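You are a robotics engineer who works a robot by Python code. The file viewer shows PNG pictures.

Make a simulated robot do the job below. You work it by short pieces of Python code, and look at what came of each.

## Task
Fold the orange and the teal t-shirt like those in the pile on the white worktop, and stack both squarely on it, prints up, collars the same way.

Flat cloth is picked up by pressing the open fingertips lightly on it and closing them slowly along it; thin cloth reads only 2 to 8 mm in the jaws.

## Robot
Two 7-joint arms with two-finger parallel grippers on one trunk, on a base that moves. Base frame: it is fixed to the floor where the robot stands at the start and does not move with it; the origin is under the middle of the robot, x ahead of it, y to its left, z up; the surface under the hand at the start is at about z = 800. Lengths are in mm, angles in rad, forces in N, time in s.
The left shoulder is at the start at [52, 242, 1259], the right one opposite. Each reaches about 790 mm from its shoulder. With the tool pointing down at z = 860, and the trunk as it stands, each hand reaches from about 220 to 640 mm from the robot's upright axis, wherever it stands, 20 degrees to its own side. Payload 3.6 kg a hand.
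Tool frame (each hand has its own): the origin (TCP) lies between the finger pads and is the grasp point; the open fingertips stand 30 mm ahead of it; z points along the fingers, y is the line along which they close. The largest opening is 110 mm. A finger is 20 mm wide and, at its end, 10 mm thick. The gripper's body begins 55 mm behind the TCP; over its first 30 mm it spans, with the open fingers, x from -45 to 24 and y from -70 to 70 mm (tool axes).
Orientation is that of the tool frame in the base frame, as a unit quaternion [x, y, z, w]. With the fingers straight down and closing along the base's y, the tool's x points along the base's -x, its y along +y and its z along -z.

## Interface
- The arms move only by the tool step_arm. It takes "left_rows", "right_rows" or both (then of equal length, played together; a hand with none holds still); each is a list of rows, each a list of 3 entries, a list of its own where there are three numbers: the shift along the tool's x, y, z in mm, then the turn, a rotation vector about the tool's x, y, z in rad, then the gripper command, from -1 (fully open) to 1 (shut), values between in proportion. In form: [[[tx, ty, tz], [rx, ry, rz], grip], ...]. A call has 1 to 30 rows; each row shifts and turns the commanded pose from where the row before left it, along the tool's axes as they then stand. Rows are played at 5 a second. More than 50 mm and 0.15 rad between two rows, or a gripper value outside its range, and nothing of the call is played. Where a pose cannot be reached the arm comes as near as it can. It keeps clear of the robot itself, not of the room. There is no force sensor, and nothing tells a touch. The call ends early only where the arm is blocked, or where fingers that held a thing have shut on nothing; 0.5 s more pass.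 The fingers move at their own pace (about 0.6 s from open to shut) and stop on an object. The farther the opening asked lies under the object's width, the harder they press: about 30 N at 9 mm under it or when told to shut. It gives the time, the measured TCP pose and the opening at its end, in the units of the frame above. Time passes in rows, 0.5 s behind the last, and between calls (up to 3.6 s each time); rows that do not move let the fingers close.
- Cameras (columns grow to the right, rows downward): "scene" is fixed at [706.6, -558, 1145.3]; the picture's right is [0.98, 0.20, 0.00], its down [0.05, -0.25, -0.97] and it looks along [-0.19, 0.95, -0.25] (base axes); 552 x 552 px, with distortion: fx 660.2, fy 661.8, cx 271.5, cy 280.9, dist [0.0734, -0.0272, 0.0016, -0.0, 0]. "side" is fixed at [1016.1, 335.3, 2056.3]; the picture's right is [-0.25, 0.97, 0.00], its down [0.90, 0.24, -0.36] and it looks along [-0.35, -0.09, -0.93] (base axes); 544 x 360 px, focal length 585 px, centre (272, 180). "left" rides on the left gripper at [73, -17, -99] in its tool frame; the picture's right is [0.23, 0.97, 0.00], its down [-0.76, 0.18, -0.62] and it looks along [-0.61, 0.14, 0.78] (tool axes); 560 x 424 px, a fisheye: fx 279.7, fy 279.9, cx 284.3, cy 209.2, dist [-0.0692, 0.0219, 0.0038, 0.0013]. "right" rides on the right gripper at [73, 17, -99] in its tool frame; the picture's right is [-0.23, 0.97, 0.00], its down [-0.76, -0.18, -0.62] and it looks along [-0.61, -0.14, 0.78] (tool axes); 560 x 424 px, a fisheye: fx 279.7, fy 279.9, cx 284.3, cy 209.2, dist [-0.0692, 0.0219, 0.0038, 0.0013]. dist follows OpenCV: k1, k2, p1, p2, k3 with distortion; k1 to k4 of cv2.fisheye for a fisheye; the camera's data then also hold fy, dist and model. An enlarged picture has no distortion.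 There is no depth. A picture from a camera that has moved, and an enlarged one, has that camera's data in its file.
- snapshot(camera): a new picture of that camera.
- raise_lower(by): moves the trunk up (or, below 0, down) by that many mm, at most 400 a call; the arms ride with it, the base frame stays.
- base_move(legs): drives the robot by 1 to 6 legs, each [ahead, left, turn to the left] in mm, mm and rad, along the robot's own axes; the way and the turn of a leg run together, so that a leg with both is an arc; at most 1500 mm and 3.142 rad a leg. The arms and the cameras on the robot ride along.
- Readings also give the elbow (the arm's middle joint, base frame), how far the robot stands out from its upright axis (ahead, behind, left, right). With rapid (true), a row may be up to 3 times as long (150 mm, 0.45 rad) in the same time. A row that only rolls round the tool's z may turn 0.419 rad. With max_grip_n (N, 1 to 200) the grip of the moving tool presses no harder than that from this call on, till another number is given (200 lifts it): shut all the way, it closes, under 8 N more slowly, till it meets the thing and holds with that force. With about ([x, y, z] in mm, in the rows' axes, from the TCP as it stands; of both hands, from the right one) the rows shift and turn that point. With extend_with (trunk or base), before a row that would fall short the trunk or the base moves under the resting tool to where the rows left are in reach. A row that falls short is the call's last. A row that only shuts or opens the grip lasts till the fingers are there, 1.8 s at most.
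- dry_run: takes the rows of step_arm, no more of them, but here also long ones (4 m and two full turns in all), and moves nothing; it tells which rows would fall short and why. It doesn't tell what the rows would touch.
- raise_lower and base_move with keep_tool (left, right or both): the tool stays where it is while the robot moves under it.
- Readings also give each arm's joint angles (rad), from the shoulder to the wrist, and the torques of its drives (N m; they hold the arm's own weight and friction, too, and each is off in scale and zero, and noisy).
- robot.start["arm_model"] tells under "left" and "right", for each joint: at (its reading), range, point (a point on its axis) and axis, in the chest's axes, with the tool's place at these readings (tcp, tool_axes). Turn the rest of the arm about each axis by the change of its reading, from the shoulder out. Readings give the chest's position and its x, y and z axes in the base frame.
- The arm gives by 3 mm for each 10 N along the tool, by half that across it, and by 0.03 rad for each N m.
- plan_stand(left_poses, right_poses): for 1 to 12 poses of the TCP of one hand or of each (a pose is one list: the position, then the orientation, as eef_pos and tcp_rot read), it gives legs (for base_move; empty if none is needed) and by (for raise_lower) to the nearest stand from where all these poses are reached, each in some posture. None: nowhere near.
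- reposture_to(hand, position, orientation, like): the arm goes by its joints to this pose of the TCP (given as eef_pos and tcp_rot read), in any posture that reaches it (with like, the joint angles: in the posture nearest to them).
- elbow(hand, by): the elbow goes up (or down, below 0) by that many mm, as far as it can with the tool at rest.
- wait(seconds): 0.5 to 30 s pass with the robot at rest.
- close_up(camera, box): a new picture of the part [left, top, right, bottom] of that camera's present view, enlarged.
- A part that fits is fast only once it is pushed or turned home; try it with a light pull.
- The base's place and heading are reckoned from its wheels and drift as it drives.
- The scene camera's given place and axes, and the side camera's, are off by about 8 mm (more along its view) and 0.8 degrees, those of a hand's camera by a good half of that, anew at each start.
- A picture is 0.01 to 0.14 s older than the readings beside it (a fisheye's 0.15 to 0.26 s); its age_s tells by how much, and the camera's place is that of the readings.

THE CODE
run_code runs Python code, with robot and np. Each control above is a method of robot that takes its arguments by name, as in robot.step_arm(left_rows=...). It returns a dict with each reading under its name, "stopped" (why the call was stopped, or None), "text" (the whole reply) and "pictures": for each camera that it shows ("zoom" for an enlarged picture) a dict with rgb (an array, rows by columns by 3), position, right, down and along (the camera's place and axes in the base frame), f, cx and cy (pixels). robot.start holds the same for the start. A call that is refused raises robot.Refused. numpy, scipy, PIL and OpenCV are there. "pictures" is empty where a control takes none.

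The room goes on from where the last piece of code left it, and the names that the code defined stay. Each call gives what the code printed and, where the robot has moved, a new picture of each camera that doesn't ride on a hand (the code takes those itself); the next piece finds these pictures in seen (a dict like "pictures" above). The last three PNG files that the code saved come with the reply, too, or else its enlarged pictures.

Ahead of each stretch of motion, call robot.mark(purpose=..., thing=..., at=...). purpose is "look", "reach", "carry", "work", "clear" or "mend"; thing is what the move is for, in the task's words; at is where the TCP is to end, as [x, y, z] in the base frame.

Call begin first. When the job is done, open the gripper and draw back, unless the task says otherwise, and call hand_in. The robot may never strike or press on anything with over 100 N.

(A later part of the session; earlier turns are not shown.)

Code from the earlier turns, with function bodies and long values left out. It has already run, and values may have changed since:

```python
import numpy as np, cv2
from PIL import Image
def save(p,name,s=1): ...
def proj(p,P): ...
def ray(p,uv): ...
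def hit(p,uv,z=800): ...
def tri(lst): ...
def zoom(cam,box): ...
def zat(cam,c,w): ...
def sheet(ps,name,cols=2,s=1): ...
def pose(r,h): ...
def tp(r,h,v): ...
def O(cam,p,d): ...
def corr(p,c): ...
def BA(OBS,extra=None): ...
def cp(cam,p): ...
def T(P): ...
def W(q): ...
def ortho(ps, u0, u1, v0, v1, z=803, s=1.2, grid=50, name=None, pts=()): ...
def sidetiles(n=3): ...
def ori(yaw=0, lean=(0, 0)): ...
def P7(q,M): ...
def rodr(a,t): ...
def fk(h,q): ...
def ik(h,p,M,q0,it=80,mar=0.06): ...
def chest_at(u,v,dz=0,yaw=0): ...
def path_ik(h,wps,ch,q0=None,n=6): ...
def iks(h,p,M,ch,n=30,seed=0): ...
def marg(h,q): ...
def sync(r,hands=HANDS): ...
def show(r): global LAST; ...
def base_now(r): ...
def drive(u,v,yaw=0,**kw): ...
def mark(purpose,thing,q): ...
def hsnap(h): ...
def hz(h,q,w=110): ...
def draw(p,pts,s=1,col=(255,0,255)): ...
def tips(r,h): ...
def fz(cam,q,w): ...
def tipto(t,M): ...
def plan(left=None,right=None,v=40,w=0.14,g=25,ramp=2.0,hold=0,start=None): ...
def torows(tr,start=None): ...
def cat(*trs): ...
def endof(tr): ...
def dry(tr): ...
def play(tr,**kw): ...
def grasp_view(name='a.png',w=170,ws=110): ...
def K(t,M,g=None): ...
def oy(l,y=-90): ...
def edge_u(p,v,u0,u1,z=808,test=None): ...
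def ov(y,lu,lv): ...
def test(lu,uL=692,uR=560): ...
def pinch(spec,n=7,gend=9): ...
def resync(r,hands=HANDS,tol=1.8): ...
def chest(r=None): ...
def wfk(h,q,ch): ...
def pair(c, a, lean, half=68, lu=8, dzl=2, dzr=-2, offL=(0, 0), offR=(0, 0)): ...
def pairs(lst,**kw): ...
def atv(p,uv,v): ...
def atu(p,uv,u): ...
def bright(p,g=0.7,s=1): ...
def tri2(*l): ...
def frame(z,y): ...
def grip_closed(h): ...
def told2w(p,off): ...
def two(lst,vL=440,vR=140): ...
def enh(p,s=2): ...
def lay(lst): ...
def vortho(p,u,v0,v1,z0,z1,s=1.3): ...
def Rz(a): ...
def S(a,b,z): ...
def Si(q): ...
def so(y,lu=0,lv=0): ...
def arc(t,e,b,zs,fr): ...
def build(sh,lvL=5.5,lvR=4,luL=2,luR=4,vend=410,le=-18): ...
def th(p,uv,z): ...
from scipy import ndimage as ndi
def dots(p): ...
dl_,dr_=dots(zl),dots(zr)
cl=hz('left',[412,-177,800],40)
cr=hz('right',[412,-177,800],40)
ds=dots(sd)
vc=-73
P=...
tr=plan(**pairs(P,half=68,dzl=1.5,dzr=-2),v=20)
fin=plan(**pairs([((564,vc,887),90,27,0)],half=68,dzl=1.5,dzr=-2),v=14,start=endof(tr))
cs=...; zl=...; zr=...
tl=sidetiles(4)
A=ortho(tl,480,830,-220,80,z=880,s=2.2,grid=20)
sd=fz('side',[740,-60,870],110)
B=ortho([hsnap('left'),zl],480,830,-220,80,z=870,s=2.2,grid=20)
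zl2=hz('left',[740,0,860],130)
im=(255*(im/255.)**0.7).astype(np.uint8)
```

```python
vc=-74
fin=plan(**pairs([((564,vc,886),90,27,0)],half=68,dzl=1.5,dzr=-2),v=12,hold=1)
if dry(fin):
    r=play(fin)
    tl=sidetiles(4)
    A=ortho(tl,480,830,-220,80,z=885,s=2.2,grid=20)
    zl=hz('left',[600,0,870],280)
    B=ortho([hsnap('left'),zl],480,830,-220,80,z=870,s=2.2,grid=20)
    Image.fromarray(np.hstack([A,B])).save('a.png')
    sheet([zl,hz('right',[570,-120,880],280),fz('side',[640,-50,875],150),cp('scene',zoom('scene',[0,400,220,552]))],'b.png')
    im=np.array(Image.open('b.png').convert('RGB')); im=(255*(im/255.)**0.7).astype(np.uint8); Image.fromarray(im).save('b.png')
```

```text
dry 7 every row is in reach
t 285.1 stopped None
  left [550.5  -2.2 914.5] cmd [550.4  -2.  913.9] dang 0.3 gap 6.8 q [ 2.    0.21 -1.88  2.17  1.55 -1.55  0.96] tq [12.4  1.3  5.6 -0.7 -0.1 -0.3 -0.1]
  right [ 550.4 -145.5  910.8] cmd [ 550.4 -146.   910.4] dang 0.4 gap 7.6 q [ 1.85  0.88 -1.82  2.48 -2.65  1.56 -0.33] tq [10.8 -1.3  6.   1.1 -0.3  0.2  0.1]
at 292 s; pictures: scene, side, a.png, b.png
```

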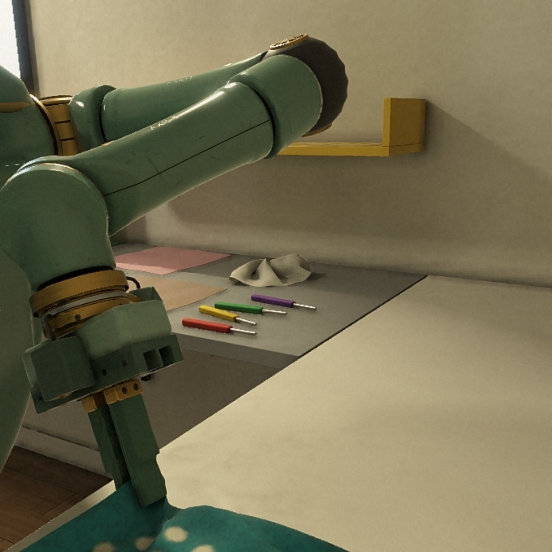

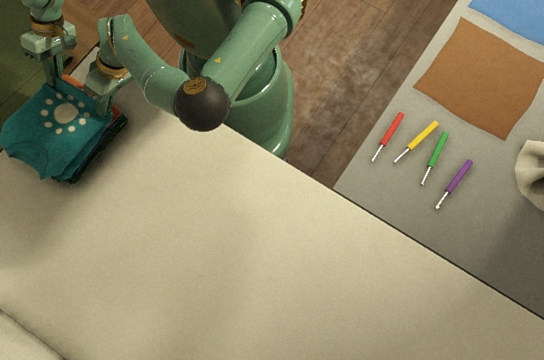

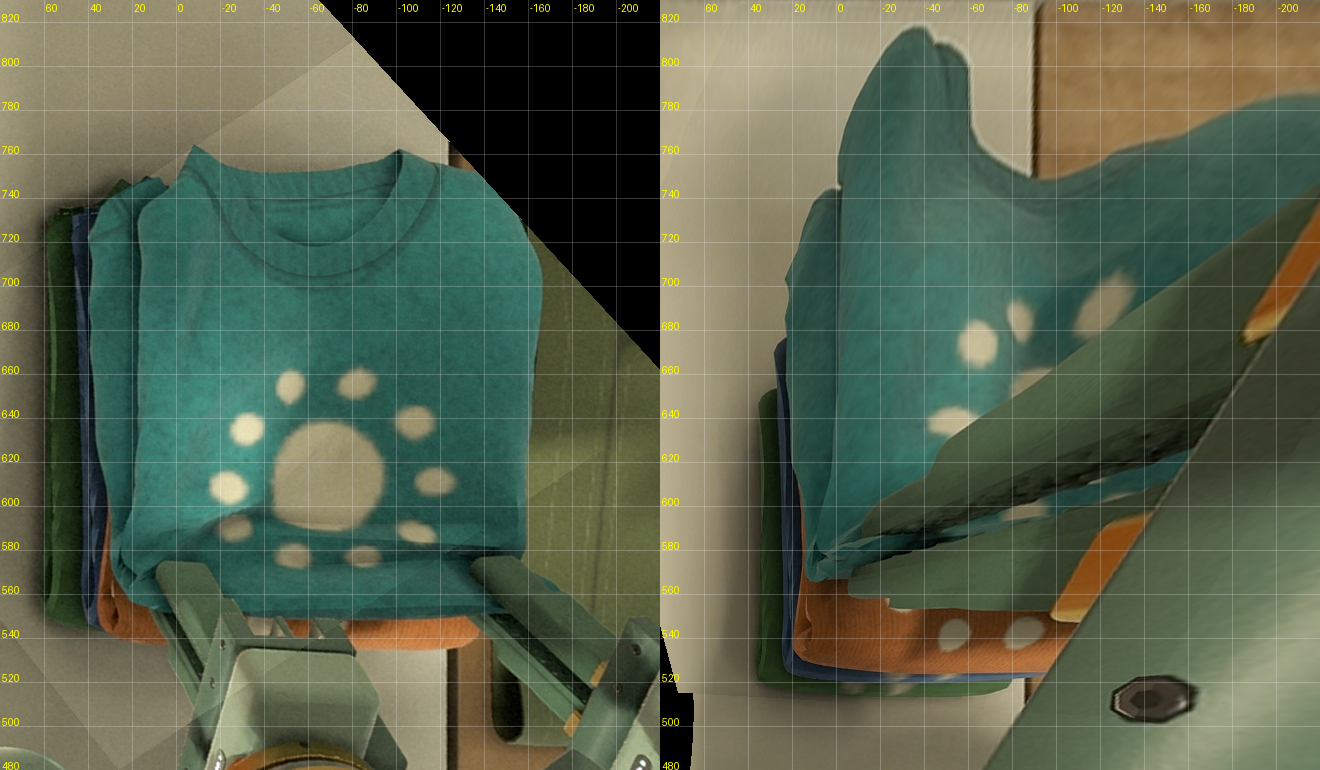

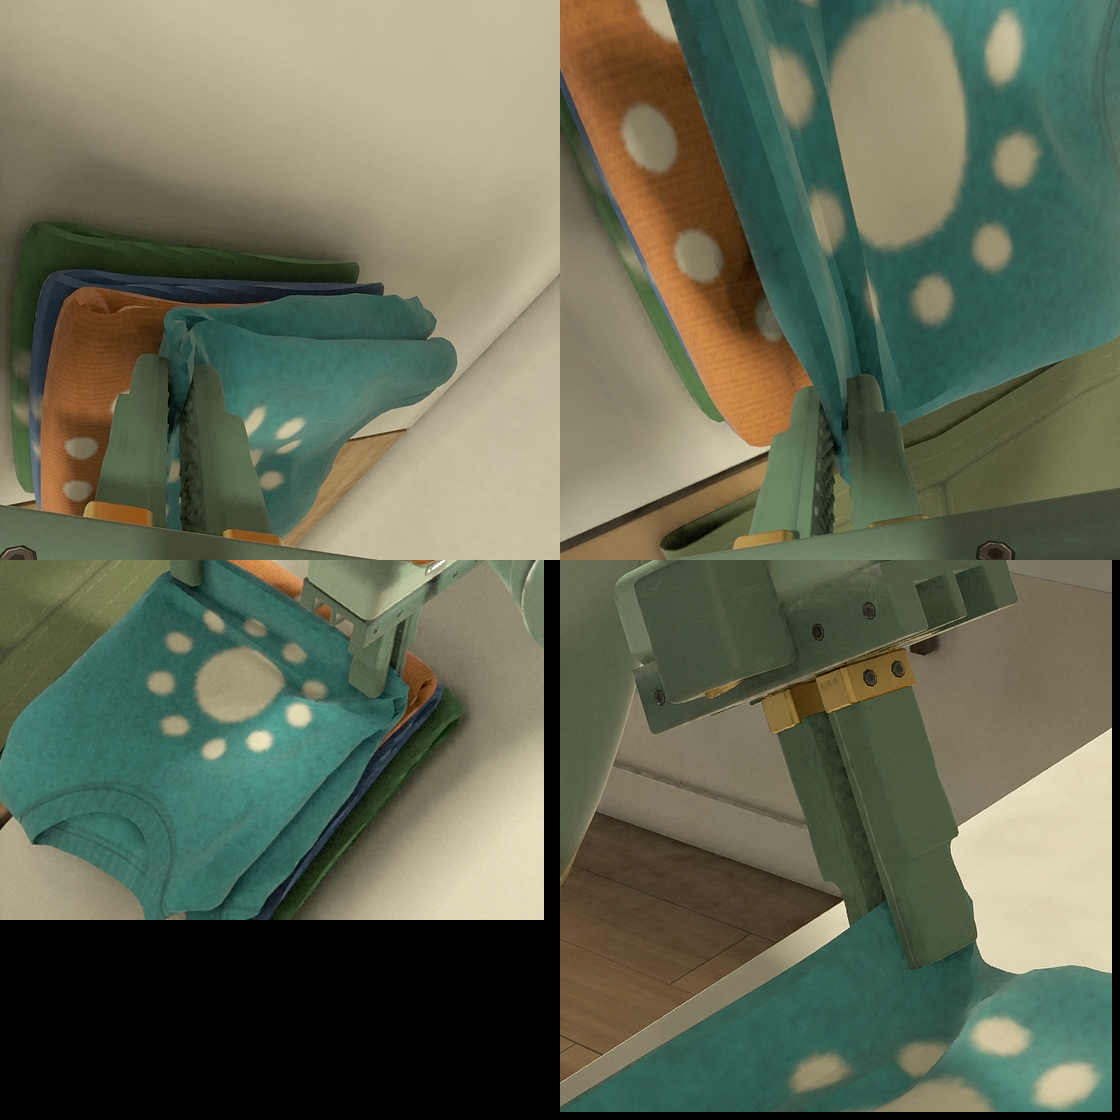

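```python
fin=plan(**pairs([((557,vc,885),90,24,0)],half=68,dzl=1.5,dzr=-2),v=10,ramp=1,hold=1)
rel=plan(**pairs([((556,vc,886),90,23,28),((538,vc,926),90,16,32),((530,vc,1000),90,6,50)],half=68,dzl=1.5,dzr=-2),v=22,g=10,start=endof(fin))
if dry(cat(fin,rel)):
    r=play(fin)
    mark('clear','teal t-shirt',[527,-74,1030])
    r=play(rel)
    tl=sidetiles(4)
    A=ortho(tl,480,830,-220,80,z=895,s=2.2,grid=20)
    zl=hz('left',[640,-50,880],280); zr=hz('right',[640,-70,880],280)
    B=ortho([hsnap('right'),zr],480,830,-220,80,z=895,s=2.2,grid=20)
    Image.fromarray(np.hstack([A,B])).save('a.png')
    sheet([zl,zr,fz('side',[640,-50,875],150),cp('scene',zoom('scene',[0,352,360,552]))],'b.png')
    im=np.array(Image.open('b.png').convert('RGB')); im=(255*(im/255.)**0.7).astype(np.uint8); Image.fromarray(im).save('b.png')
```

```text
dry 14 every row is in reach
t 295.9 stopped None
  left [544.7  -2.1 914.1] cmd [544.8  -1.9 913.6] dang 0.2 gap 6.8 q [ 2.    0.22 -1.87  2.17  1.6  -1.53  0.93] tq [11.8  1.3  5.6 -0.9 -0.1 -0.3 -0.1]
  right [ 545.3 -145.4  910.4] cmd [ 544.8 -146.1  910.1] dang 0.2 gap 7.6 q [ 1.85  0.88 -1.8   2.47 -2.57  1.56 -0.36] tq [11.4 -0.8  5.4  0.6 -0.4  0.   0. ]
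t 299.3 stopped None
  left [ 526.5   -2.  1030.9] cmd [ 526.9   -1.8 1031. ] dang 0.3 gap 49.0 q [ 2.19  0.3  -1.65  2.    2.29 -1.58  0.59] tq [11.9  1.3  5.9 -2.5 -0.   0.1 -0.1]
  right [ 527.6 -145.5 1027.6] cmd [ 526.9 -146.2 1027.5] dang 0.3 gap 48.4 q [ 2.1   0.86 -1.57  2.27 -1.88  1.77 -0.71] tq [10.6 -1.7  6.4 -2.2 -0.2 -0.2  0. ]
at 299 s; pictures: scene, side, a.png, b.png
```

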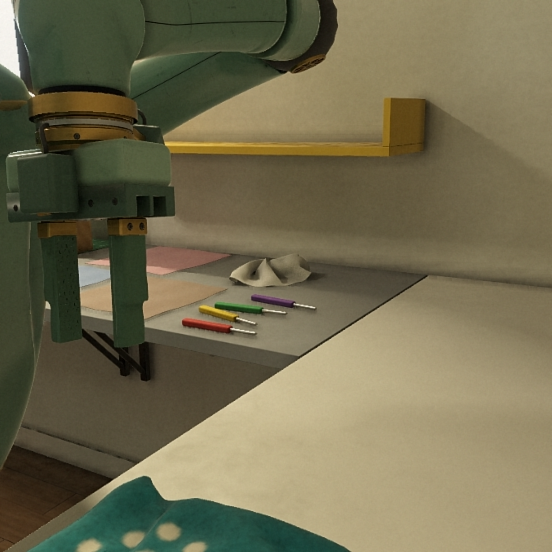

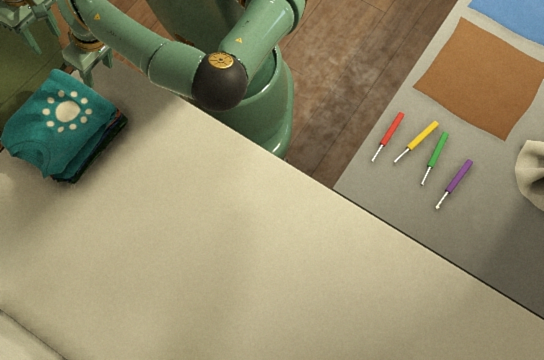

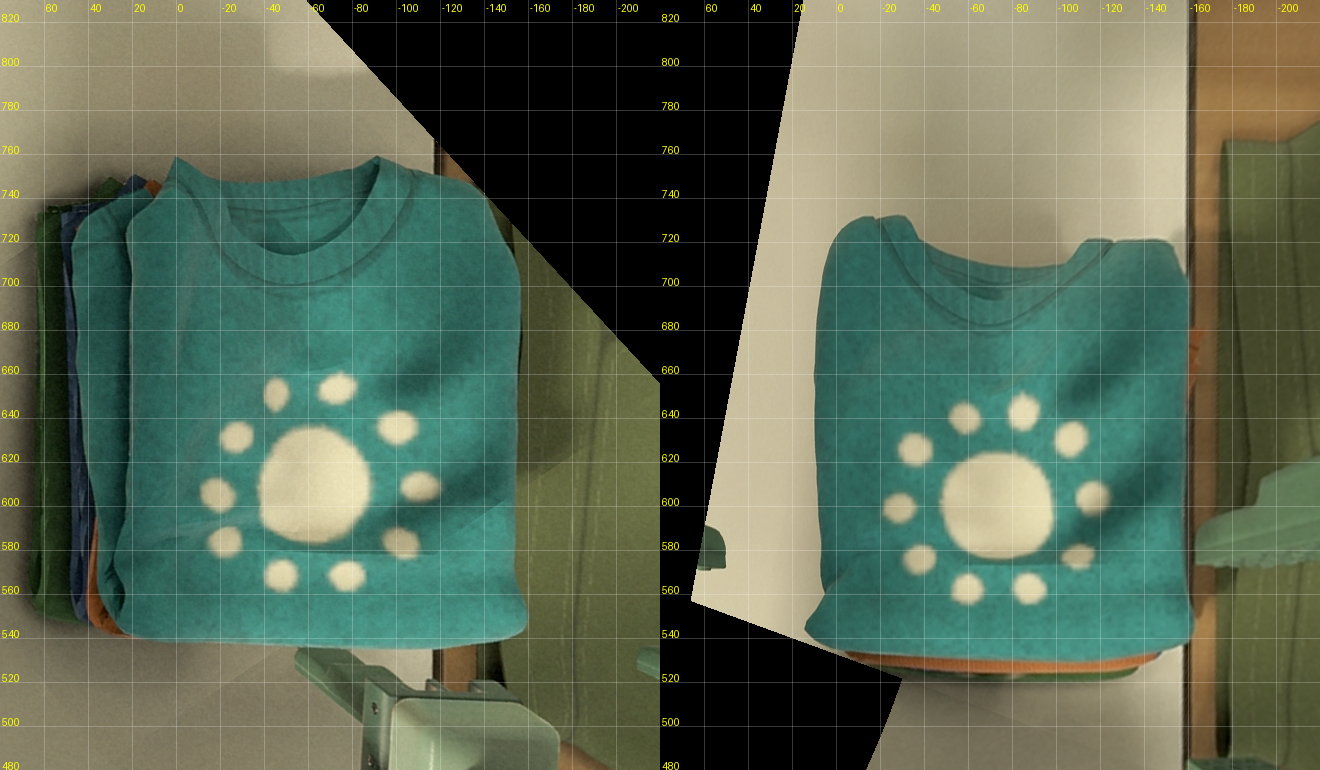

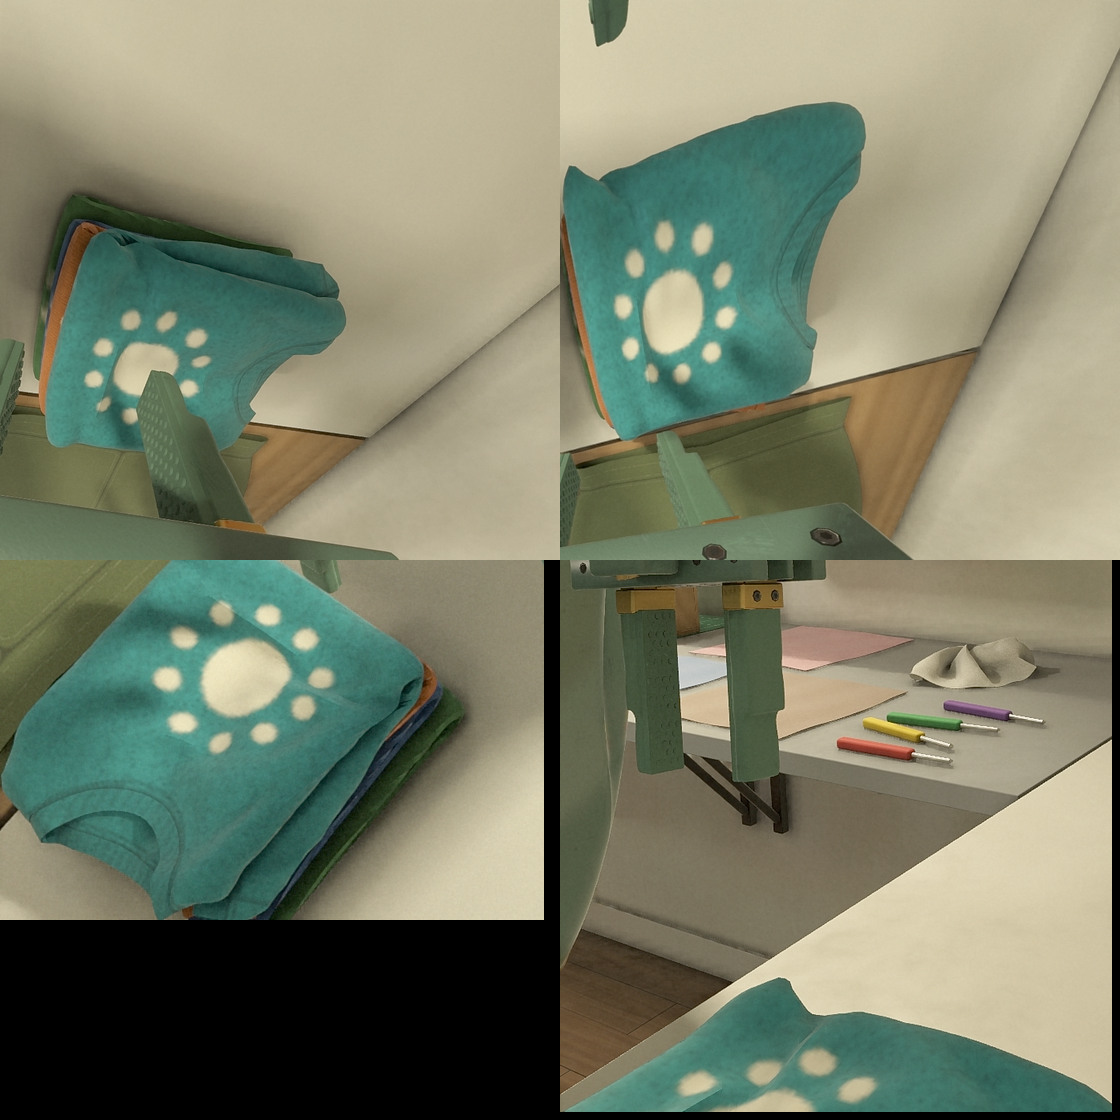

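```python
zl=hz('left',[650,0,870],190); sd=fz('side',[660,10,860],120); sd2=fz('side',[610,-65,890],90); zr=hz('right',[610,-70,890],170)
def dots2(p):
    a=np.asarray(p['rgb']).astype(float); R_,G_,B_=a[...,0],a[...,1],a[...,2]
    org=(G_>1.35*R_); filled=ndi.binary_fill_holes(ndi.binary_closing(org,iterations=1)); lab,n=ndi.label(filled&~org&(G_>70))
    out=[]
    for i in range(1,n+1):
        yy,xx=np.nonzero(lab==i)
        if len(yy)>100: out.append((xx.mean()+.5,yy.mean()+.5,len(yy)))
    return out
zl3=hz('left',[610,-70,890],130)
d1,d2,d3=dots2(zr),dots2(sd2),dots2(zl3)
for a in d1:
    pa=th(zr,a[:2],888); b=min(d2,key=lambda b:np.linalg.norm(th(sd2,b[:2],888)-pa-[0,5,0])); 
    s_=tri2((zr,a[:2]),(sd2,b[:2]))
    if d3:
        c=min(d3,key=lambda b:np.linalg.norm(th(zl3,b[:2],888)-pa)); print(a[2],s_,tri2((zr,a[:2]),(zl3,c[:2])))
    else: print(a[2],s_)
sheet([zl,sd],'b.png',s=1.4)
im=np.array(Image.open('b.png').convert('RGB')); im=(255*(im/255.)**0.6).astype(np.uint8); Image.fromarray(im).save('b.png')
print(T(zl['position']))
outs=[]
for z in (855,870):
    outs.append(np.hstack([ortho(zl,500,790,-40,70,z=z,s=2.6,grid=10),ortho(sd,500,790,-40,70,z=z,s=2.6,grid=10)]))
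Image.fromarray(np.hstack(outs)).save('a.png')
```

```text
2805 (array([579.4, -33.3, 876. ]), array([0.1, 0.1])) (array([579.7, -35.1, 885.7]), array([2.2, 2.2]))
2516 (array([647.9, -55.8, 877.7]), array([0.1, 0.1])) (array([645.5, -56.7, 889.1]), array([2.8, 2.8]))
27262 (array([605.5, -70.7, 880.2]), array([0.9, 0.9])) (array([588.7, -70. , 875.3]), array([16.8, 16.8]))
2413 (array([564.4, -57.3, 879. ]), array([0.1, 0.1])) (array([564.9, -58.4, 889.6]), array([2.1, 2.1]))
2465 (array([650.5, -84.1, 877.8]), array([0.3, 0.3])) (array([670.8, -81.8, 847. ]), array([5., 5.]))
1989 (array([564.6, -87.2, 879.9]), array([0., 0.])) (array([564.9, -87.1, 891.2]), array([1.9, 1.9]))
2091 (array([ 634.1, -106.9,  885.5]), array([0.2, 0.2])) (array([ 598.5, -103.4,  912.3]), array([22.4, 22.4]))
1334 (array([ 579.9, -110.9,  881.4]), array([0.2, 0.2])) (array([ 579.2, -109.5,  894.3]), array([2., 2.]))
1852 (array([ 606.6, -117.4,  885.3]), array([0., 0.])) (array([ 595. , -117.5,  887.2]), array([10.5, 10.5]))
[ 503.062   74.152 1109.715]
at 299 s; pictures: b.png, a.png
```

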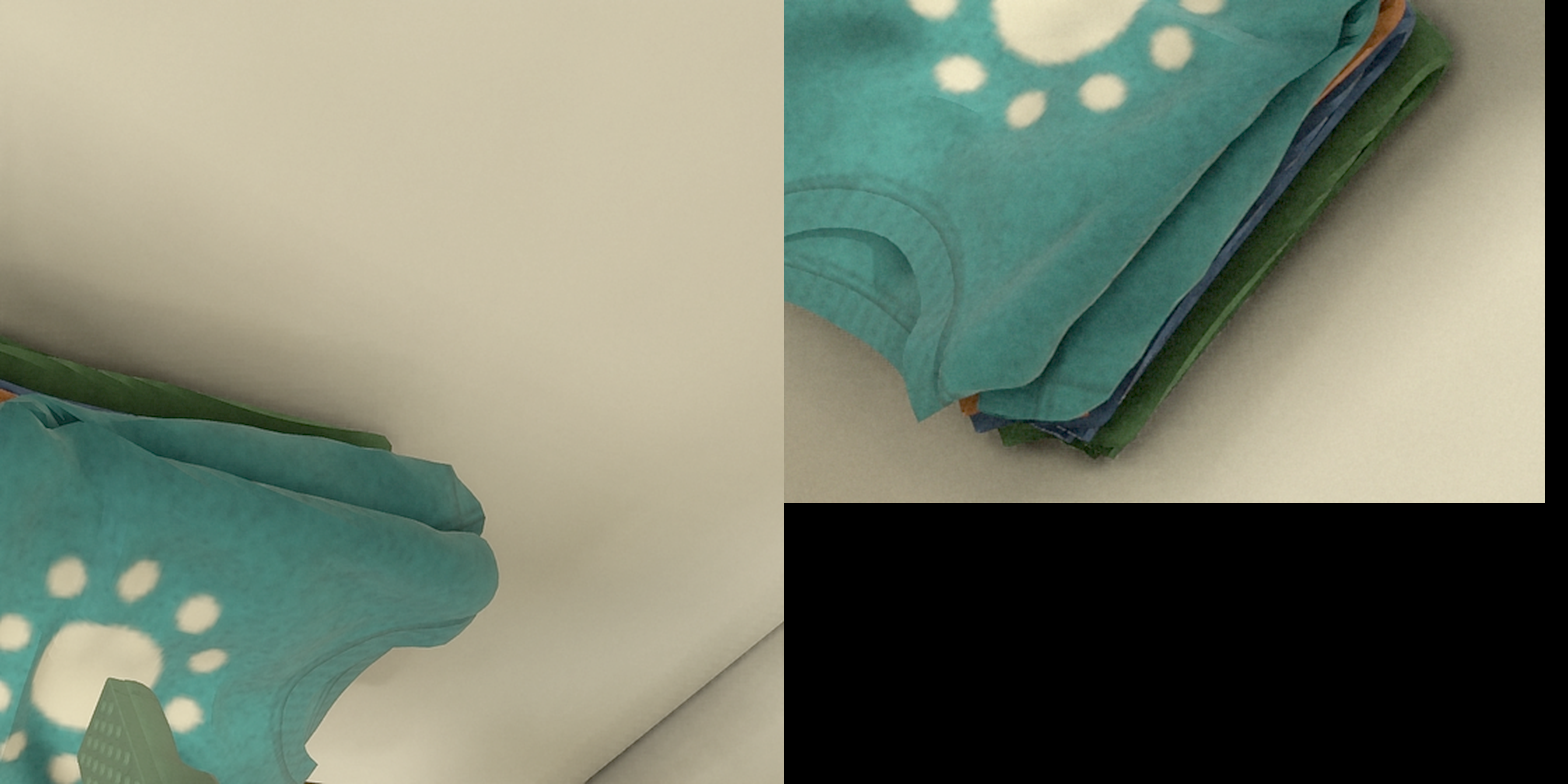

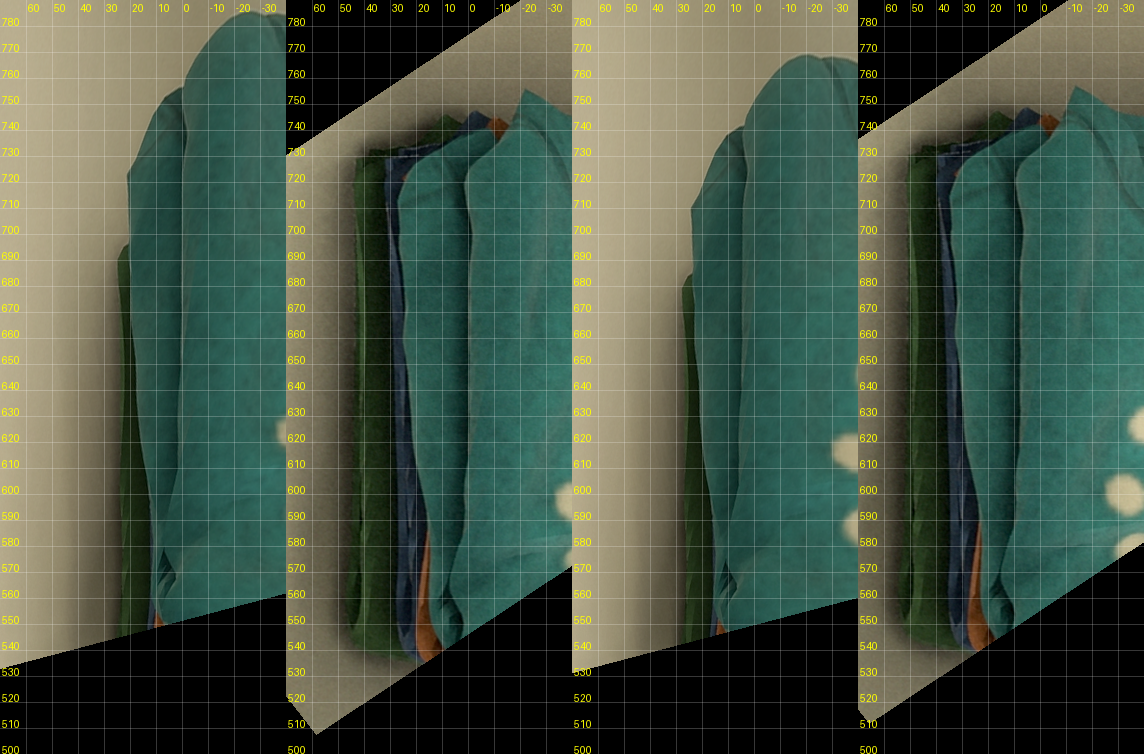

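```python
s0=robot.start['pictures']; 
n1=robot.snapshot(camera='side')['pictures']['side']; n2=robot.snapshot(camera='scene')['pictures']['scene']
sheet([s0['side'],n1,s0['scene'],n2],'a.png')
```

```text
at 299 s; pictures: a.png
```

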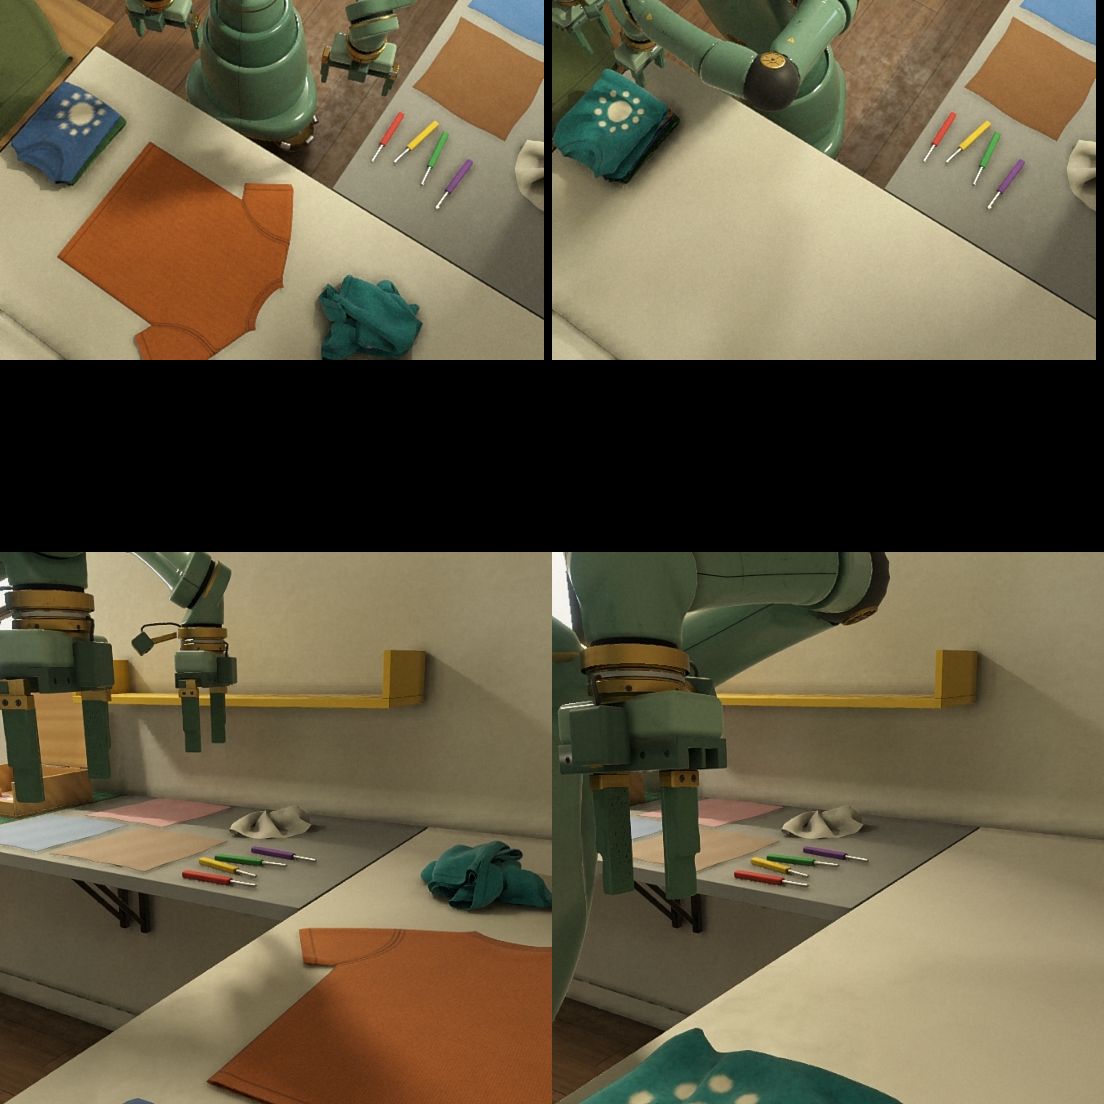

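Request:
hand_in()

```text
Handed in.
```

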